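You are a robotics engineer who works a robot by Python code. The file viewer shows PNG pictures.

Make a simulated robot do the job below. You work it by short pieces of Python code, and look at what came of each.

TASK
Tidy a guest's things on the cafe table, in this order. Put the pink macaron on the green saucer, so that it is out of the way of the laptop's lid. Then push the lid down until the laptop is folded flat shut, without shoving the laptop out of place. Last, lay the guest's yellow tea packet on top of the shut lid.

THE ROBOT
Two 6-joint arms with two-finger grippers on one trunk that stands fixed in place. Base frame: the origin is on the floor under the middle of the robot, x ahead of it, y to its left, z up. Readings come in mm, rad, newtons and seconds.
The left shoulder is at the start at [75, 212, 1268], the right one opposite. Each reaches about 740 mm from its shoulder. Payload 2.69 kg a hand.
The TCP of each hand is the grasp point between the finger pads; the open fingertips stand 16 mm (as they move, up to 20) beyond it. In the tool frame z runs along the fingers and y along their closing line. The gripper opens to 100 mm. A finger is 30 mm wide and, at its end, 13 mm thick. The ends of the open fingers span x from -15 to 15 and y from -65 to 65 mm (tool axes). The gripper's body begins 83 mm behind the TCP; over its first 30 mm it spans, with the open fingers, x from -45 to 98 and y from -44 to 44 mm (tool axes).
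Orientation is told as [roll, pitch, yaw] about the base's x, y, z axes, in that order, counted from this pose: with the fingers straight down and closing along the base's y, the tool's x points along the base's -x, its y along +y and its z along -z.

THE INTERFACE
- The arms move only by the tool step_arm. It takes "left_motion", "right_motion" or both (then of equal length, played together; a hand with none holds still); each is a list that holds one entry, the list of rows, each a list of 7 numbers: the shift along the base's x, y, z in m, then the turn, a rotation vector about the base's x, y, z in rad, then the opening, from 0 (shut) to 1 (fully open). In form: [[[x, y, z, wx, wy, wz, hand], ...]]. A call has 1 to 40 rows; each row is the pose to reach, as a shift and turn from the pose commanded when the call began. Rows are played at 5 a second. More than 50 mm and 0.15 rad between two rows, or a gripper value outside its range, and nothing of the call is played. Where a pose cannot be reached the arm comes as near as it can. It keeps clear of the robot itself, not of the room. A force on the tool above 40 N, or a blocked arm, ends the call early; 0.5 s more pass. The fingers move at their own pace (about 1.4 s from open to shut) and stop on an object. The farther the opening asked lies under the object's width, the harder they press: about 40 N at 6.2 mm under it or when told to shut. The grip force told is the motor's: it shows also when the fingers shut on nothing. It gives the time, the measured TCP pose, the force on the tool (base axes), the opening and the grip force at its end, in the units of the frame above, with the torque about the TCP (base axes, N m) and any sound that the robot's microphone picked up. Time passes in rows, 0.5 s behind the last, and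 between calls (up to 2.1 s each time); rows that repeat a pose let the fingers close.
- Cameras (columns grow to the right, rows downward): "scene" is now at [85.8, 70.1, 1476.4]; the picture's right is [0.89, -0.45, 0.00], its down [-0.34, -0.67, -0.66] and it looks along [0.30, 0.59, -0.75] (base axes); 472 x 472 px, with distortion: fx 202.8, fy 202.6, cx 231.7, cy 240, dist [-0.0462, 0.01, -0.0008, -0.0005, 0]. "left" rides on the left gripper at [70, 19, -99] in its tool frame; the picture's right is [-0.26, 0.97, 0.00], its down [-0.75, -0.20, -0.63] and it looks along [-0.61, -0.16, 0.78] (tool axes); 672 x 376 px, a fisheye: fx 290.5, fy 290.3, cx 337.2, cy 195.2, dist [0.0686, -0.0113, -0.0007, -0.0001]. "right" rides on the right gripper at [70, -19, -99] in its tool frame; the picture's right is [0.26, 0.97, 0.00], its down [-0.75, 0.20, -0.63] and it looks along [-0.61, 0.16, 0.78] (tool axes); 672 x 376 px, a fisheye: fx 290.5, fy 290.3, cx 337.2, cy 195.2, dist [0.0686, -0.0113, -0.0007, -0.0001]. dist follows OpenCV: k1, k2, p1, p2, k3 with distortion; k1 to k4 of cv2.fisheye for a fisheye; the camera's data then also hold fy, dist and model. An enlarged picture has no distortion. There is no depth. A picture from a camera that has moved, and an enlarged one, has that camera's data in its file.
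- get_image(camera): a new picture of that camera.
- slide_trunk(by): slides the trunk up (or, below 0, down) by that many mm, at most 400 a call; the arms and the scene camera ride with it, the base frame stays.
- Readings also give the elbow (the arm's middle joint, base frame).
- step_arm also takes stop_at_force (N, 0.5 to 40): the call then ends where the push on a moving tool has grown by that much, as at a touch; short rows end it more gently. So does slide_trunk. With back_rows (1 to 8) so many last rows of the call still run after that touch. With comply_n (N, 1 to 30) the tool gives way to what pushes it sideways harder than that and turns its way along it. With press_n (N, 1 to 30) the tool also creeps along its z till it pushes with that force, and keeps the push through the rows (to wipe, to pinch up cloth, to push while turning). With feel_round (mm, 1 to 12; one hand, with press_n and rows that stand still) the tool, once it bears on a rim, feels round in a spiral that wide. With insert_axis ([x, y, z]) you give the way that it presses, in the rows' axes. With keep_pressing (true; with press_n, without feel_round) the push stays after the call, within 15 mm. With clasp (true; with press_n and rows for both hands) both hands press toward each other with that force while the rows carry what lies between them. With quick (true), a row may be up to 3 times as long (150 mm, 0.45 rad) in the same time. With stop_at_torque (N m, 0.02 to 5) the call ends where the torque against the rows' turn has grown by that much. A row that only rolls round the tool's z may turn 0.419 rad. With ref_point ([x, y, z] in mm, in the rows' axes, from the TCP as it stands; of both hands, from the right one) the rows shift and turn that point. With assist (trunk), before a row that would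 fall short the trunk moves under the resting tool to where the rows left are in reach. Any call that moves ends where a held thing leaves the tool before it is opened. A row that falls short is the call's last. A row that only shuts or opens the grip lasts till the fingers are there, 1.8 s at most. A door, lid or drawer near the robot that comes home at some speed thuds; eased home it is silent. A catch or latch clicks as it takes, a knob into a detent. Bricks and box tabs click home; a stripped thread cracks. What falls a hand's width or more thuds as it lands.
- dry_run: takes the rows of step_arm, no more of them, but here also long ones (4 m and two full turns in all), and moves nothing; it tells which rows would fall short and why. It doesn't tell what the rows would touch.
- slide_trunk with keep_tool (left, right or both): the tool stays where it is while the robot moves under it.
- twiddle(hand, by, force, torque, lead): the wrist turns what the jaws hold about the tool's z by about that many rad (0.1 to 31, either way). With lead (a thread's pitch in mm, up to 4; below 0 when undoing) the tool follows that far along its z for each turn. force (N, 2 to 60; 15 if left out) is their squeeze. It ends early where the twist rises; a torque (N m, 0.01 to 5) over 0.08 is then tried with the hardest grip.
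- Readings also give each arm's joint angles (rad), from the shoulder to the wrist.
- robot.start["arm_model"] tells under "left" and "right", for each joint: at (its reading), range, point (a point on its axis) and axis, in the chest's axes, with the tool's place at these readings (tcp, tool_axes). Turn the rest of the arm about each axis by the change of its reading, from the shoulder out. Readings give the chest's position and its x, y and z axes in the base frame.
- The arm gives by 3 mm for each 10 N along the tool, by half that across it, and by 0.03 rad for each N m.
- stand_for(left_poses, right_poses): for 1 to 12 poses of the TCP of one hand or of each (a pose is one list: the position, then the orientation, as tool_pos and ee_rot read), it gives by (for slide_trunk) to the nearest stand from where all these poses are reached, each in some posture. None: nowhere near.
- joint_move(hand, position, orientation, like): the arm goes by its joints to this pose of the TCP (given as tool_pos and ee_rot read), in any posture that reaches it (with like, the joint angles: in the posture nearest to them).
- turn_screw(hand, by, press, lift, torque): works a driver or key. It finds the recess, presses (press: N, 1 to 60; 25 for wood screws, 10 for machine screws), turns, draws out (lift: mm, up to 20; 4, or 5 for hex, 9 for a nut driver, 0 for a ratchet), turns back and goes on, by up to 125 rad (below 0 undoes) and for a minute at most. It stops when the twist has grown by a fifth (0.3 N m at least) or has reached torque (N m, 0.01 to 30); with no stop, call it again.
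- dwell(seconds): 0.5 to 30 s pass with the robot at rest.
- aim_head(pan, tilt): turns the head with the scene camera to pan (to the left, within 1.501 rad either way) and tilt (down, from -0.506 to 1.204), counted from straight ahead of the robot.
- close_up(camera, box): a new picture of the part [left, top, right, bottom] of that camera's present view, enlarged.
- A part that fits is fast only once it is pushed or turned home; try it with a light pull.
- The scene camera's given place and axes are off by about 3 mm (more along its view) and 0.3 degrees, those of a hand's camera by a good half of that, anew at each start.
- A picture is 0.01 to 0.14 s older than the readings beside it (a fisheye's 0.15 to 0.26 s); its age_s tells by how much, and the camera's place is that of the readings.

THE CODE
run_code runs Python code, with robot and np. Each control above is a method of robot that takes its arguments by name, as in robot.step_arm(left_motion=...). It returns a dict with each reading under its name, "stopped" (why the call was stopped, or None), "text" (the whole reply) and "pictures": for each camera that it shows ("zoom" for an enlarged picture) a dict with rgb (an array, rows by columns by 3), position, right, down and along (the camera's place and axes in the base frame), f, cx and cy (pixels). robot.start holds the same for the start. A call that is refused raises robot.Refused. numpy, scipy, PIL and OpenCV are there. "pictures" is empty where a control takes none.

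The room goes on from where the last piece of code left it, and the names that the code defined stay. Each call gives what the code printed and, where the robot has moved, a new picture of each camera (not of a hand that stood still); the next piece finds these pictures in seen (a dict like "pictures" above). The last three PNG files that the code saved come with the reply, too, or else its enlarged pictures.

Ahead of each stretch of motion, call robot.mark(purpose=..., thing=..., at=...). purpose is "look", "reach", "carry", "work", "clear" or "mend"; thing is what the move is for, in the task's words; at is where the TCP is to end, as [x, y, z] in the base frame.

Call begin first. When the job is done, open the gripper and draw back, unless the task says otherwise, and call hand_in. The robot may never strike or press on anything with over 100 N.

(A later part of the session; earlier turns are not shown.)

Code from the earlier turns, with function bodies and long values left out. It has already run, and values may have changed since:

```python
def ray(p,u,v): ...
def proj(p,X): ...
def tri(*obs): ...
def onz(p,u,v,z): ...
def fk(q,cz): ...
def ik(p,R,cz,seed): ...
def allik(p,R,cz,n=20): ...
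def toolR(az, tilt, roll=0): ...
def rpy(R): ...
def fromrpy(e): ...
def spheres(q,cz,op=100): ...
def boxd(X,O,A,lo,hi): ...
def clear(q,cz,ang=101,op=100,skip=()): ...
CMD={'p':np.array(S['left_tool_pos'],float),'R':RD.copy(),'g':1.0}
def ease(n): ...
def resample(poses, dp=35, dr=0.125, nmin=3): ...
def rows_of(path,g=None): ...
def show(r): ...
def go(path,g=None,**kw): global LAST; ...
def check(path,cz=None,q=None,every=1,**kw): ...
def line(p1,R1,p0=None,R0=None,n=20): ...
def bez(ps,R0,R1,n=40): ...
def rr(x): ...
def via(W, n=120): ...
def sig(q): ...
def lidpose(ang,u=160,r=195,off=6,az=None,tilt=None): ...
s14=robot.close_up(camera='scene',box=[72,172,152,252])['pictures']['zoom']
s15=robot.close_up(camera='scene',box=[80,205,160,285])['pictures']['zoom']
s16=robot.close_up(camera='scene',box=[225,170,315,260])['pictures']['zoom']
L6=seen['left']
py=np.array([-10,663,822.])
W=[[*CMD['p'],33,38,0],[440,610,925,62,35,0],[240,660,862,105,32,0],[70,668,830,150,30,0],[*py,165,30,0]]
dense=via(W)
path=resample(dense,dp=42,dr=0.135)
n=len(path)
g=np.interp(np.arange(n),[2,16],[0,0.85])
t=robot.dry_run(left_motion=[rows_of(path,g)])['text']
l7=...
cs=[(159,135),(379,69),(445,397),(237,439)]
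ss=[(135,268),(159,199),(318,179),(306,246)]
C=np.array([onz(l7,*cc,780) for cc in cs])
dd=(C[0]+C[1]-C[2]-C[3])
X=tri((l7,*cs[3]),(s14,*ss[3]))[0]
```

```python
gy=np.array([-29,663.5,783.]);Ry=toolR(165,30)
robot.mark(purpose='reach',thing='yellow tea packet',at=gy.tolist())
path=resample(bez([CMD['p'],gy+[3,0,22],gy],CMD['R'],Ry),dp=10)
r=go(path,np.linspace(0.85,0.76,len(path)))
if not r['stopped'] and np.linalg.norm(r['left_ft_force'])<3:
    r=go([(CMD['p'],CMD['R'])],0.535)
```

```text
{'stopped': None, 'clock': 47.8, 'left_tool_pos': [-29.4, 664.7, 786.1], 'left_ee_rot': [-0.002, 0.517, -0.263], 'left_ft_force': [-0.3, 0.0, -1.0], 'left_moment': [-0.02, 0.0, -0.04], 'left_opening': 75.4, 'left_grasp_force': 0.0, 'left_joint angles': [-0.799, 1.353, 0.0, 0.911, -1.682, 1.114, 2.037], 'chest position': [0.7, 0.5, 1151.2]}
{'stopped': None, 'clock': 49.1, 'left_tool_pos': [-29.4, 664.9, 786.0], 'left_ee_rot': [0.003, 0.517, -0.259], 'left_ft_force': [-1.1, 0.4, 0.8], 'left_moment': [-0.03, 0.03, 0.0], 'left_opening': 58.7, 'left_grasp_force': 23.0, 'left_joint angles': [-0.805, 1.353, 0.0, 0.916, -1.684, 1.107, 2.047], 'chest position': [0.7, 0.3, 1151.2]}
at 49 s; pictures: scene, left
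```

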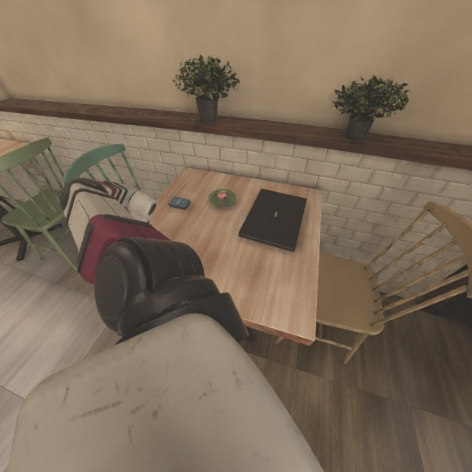

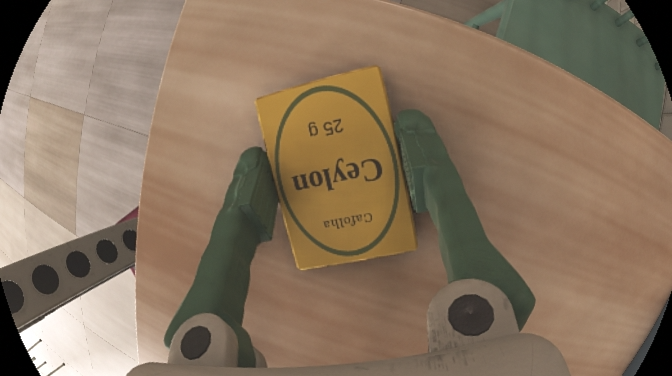

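```python
pl=np.array([550,567,817.]);Rl=toolR(41.5,30)
W=[[*CMD['p'],165,30,0],[-18,662,815,164,30,0],[70,660,838,148,30,0],[240,650,862,105,30,0],[420,610,868,64,30,0],[535,572,848,43,30,0],[*pl,41.5,30,0]]
path=resample(via(W),dp=36,dr=0.12);print(len(path));check(path,ang=0,every=3,op=58)
t=robot.dry_run(left_motion=[rows_of(path+[(pl-[0,0,15],Rl)])])['text'];print(t)
if 'every row' in t:
    robot.mark(purpose='carry',thing='yellow tea packet',at=[550,567,807])
    r=go(path)
    if not r['stopped'] and r['left_opening']>55:
        r=go([(np.array([550,567,z]),Rl) for z in np.arange(815.7,800,-1.3)],stop_at_force=3)
    s17=robot.close_up(camera='scene',box=[225,170,315,260])['pictures']['zoom']
    r6=robot.close_up(camera='right',box=[515,60,625,210])['pictures']['zoom']
```

```text
27
0 [-29. 663. 786.] [-0.8   1.36  0.93 -1.7   1.12  2.06] 0.0 [(303, 'hand'), (306, 'hand'), (7, 'fing')]
3 [-11. 662. 820.] [-0.95  1.5   1.05 -1.54  1.07  2.1 ] 0.0 [(305, 'hand'), (308, 'hand'), (41, 'fing')]
6 [ 73. 660. 838.] [-0.85  1.62  1.2  -1.64  1.1   2.1 ] 0.0 [(247, 'hand'), (251, 'hand'), (60, 'fing')]
9 [156. 656. 853.] [-0.63  1.64  1.31 -1.84  1.17  1.97] 0.0 [(195, 'body'), (199, 'body'), (74, 'fing')]
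12 [234. 651. 862.] [-0.37  1.56  1.36 -2.04  1.25  1.7 ] 0.0 [(150, 'fing'), (154, 'fing'), (83, 'fing')]
15 [321. 636. 866.] [-0.08  1.4   1.34 -2.23  1.31  1.34] 0.0 [(91, 'fing'), (95, 'fing'), (87, 'fing')]
18 [414. 612. 868.] [ 0.2   1.22  1.22 -2.36  1.3   0.91] 0.0 [(65, 'fing'), (71, 'fing'), (89, 'fing')]
21 [507. 582. 858.] [ 0.5   1.02  0.92 -2.47  1.2   0.46] 0.0 [(55, 'fing'), (61, 'fing'), (79, 'fing')]
24 [547. 568. 827.] [ 0.66  0.9   0.62 -2.53  1.03  0.25] 0.0 [(24, 'fing'), (30, 'fing'), (48, 'fing')]
26 [550. 567. 817.] [ 0.68  0.88  0.55 -2.54  0.98  0.22] 0.0 [(14, 'fing'), (20, 'fing'), (38, 'fing')]
every row is in reach
{'stopped': None, 'clock': 54.9, 'left_tool_pos': [549.1, 565.8, 819.1], 'left_ee_rot': [0.005, 0.521, -2.414], 'left_ft_force': [-0.5, 0.1, -0.1], 'left_moment': [0.04, -0.01, 0.0], 'left_opening': 58.7, 'left_grasp_force': 23.0, 'left_joint angles': [0.674, 0.887, 0.0, 0.56, -2.524, 0.986, 0.222], 'chest position': [1.0, 0.4, 1151.2]}
clock: 57.6
left_tool_pos: [549.2, 566.8, 808.5]
left_ee_rot: [0.004, 0.521, -2.413]
left_ft_force: [-0.1, -0.1, 0.5]
left_moment: [0.0, 0.06, 0.02]
left_opening: 58.7
left_grasp_force: 23.3
left_joint angles: [0.684, 0.871, 0.0, 0.51, -2.527, 0.948, 0.202]
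left_elbow: [259.5, 409.9, 1039.0]
right_tool_pos: [526.7, 2.6, 1176.1]
right_ee_rot: [0.0, 0.002, -0.001]
right_ft_force: [0.5, -0.9, -0.9]
right_moment: [0.03, -0.01, 0.0]
right_opening: 99.9
right_grasp_force: 0.0
right_joint angles: [2.004, 0.134, 0.0, 0.11, -2.733, 2.025, -2.793]
right_elbow: [334.9, -117.3, 1301.9]
left joints allow a turn about the tool's z of: [3.142, -2.793]
trunk travel left (down, up): [-709.0, 231.0]
chest position: [0.7, 0.2, 1151.2]
chest axes: [[1.0, 0.0, -0.0001], [0.0, 1.0, 0.0], [0.0001, 0.0, 1.0]]
head pan, tilt: [1.1, 0.846]
stopped in row 11 (left hand): the force on the tool changed by as much as was asked; the commanded pose now lies on the row's line, as far along as the tool got{'stopped': "stopped in row 11 (left hand): the force on the tool changed by as much as was asked; the commanded pose now lies on the row's line, as far along as the tool got", 'clock': 57.6, 'left_tool_pos': [549.2, 566.8, 808.5], 'left_ee_rot': [0.004, 0.521, -2.413], 'left_ft_force': [-0.1, -0.1, 0.5], 'left_moment': [0.0, 0.06, 0.02], 'left_opening': 58.7, 'left_grasp_force': 23.3, 'left_joint angles': [0.684, 0.871, 0.0, 0.51, -2.527, 0.948, 0.202], 'chest position': [0.7, 0.2, 1151.2]}
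at 58 s; pictures: scene, left, 080_zoom.png, 081_zoom.png
```

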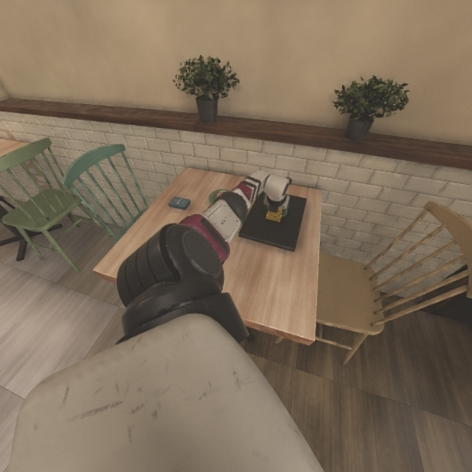

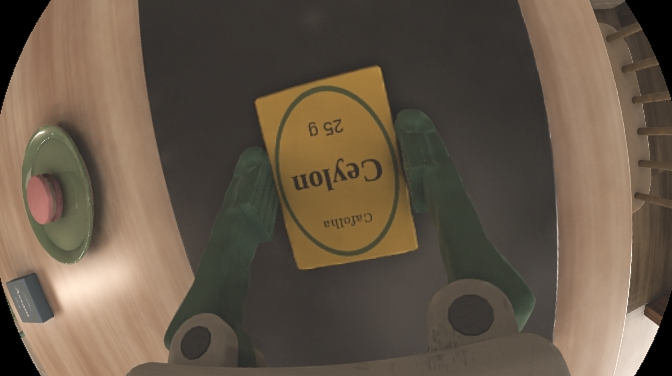

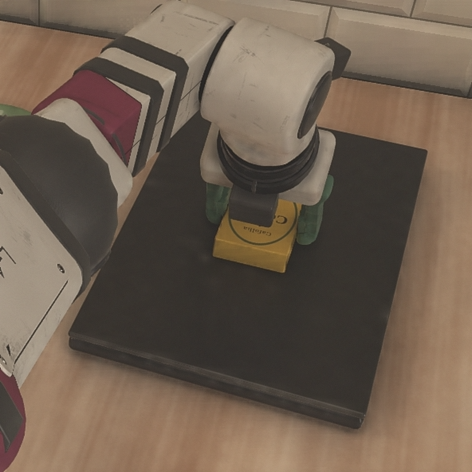

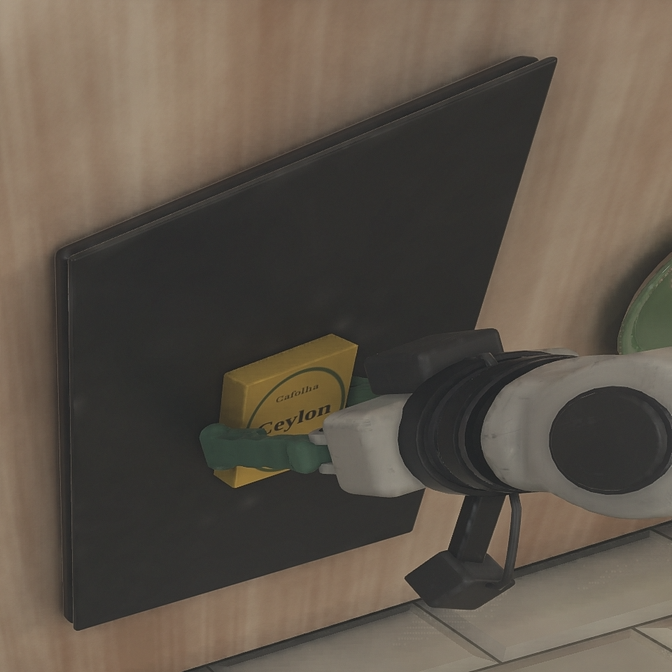

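```python
pe=np.array([500,480,960.])
robot.mark(purpose='clear',thing='yellow tea packet',at=pe.tolist())
path=[(CMD['p'],CMD['R'])]+resample(bez([CMD['p'],CMD['p']+[-12,-12,85],pe],CMD['R'],toolR(35,30)),dp=26)
g=np.r_[0.8,np.minimum(1,0.8+0.05*np.arange(1,len(path)))]
t=robot.dry_run(left_motion=[rows_of(path,g)])['text'];print(t)
if 'every row' in t:
    r=go(path,g)
    s18=robot.close_up(camera='scene',box=[160,140,330,290])['pictures']['zoom']
    r7=robot.close_up(camera='right',box=[515,55,670,210])['pictures']['zoom']
    s19=robot.close_up(camera='scene',box=[230,185,310,265])['pictures']['zoom']
```

```text
every row is in reach
{'stopped': None, 'clock': 61.1, 'left_tool_pos': [499.2, 480.3, 959.9], 'left_ee_rot': [-0.002, 0.523, -2.533], 'left_ft_force': [1.0, -0.3, 0.5], 'left_moment': [-0.02, 0.01, 0.01], 'left_opening': 99.7, 'left_grasp_force': 0.1, 'left_joint angles': [0.478, 1.15, 0.0, 1.48, -2.313, 1.566, 0.602], 'chest position': [0.9, 0.4, 1151.2]}
at 61 s; pictures: scene, left, 085_zoom.png, 086_zoom.png, 087_zoom.png
```

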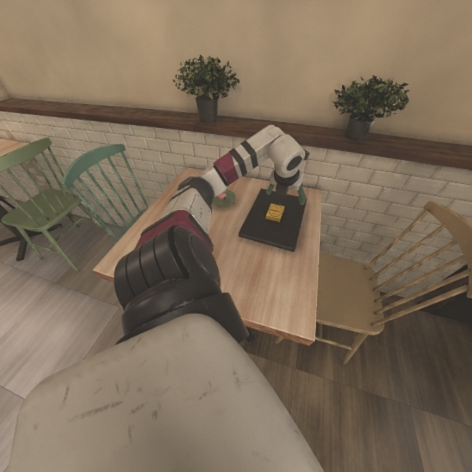

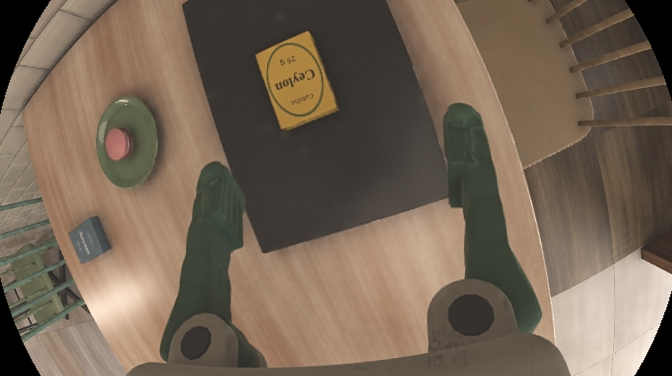

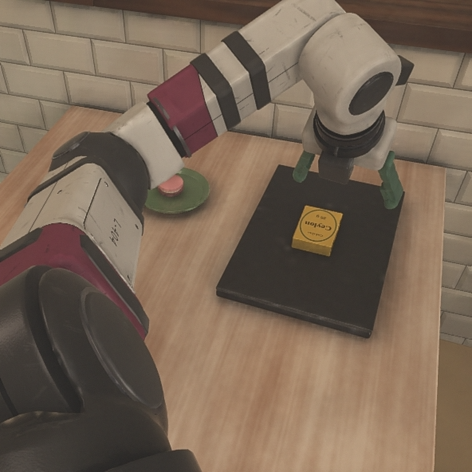

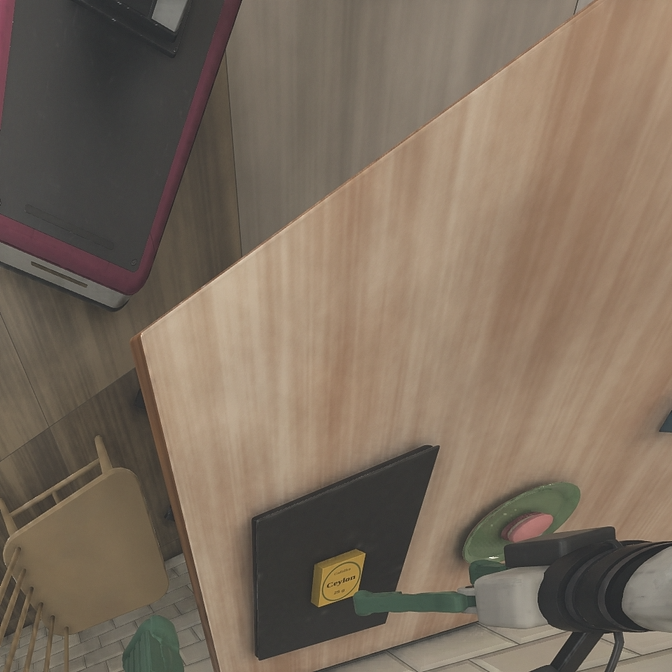

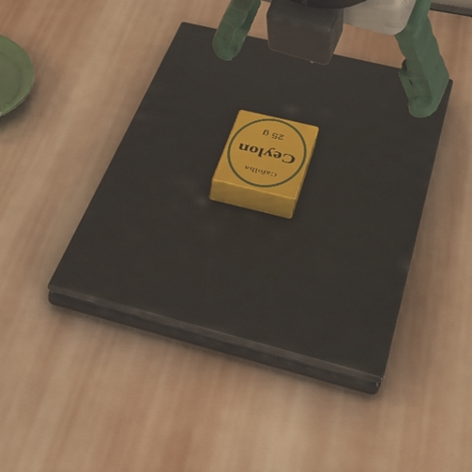

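Request:
hand_in()

```text
Handed in.
```

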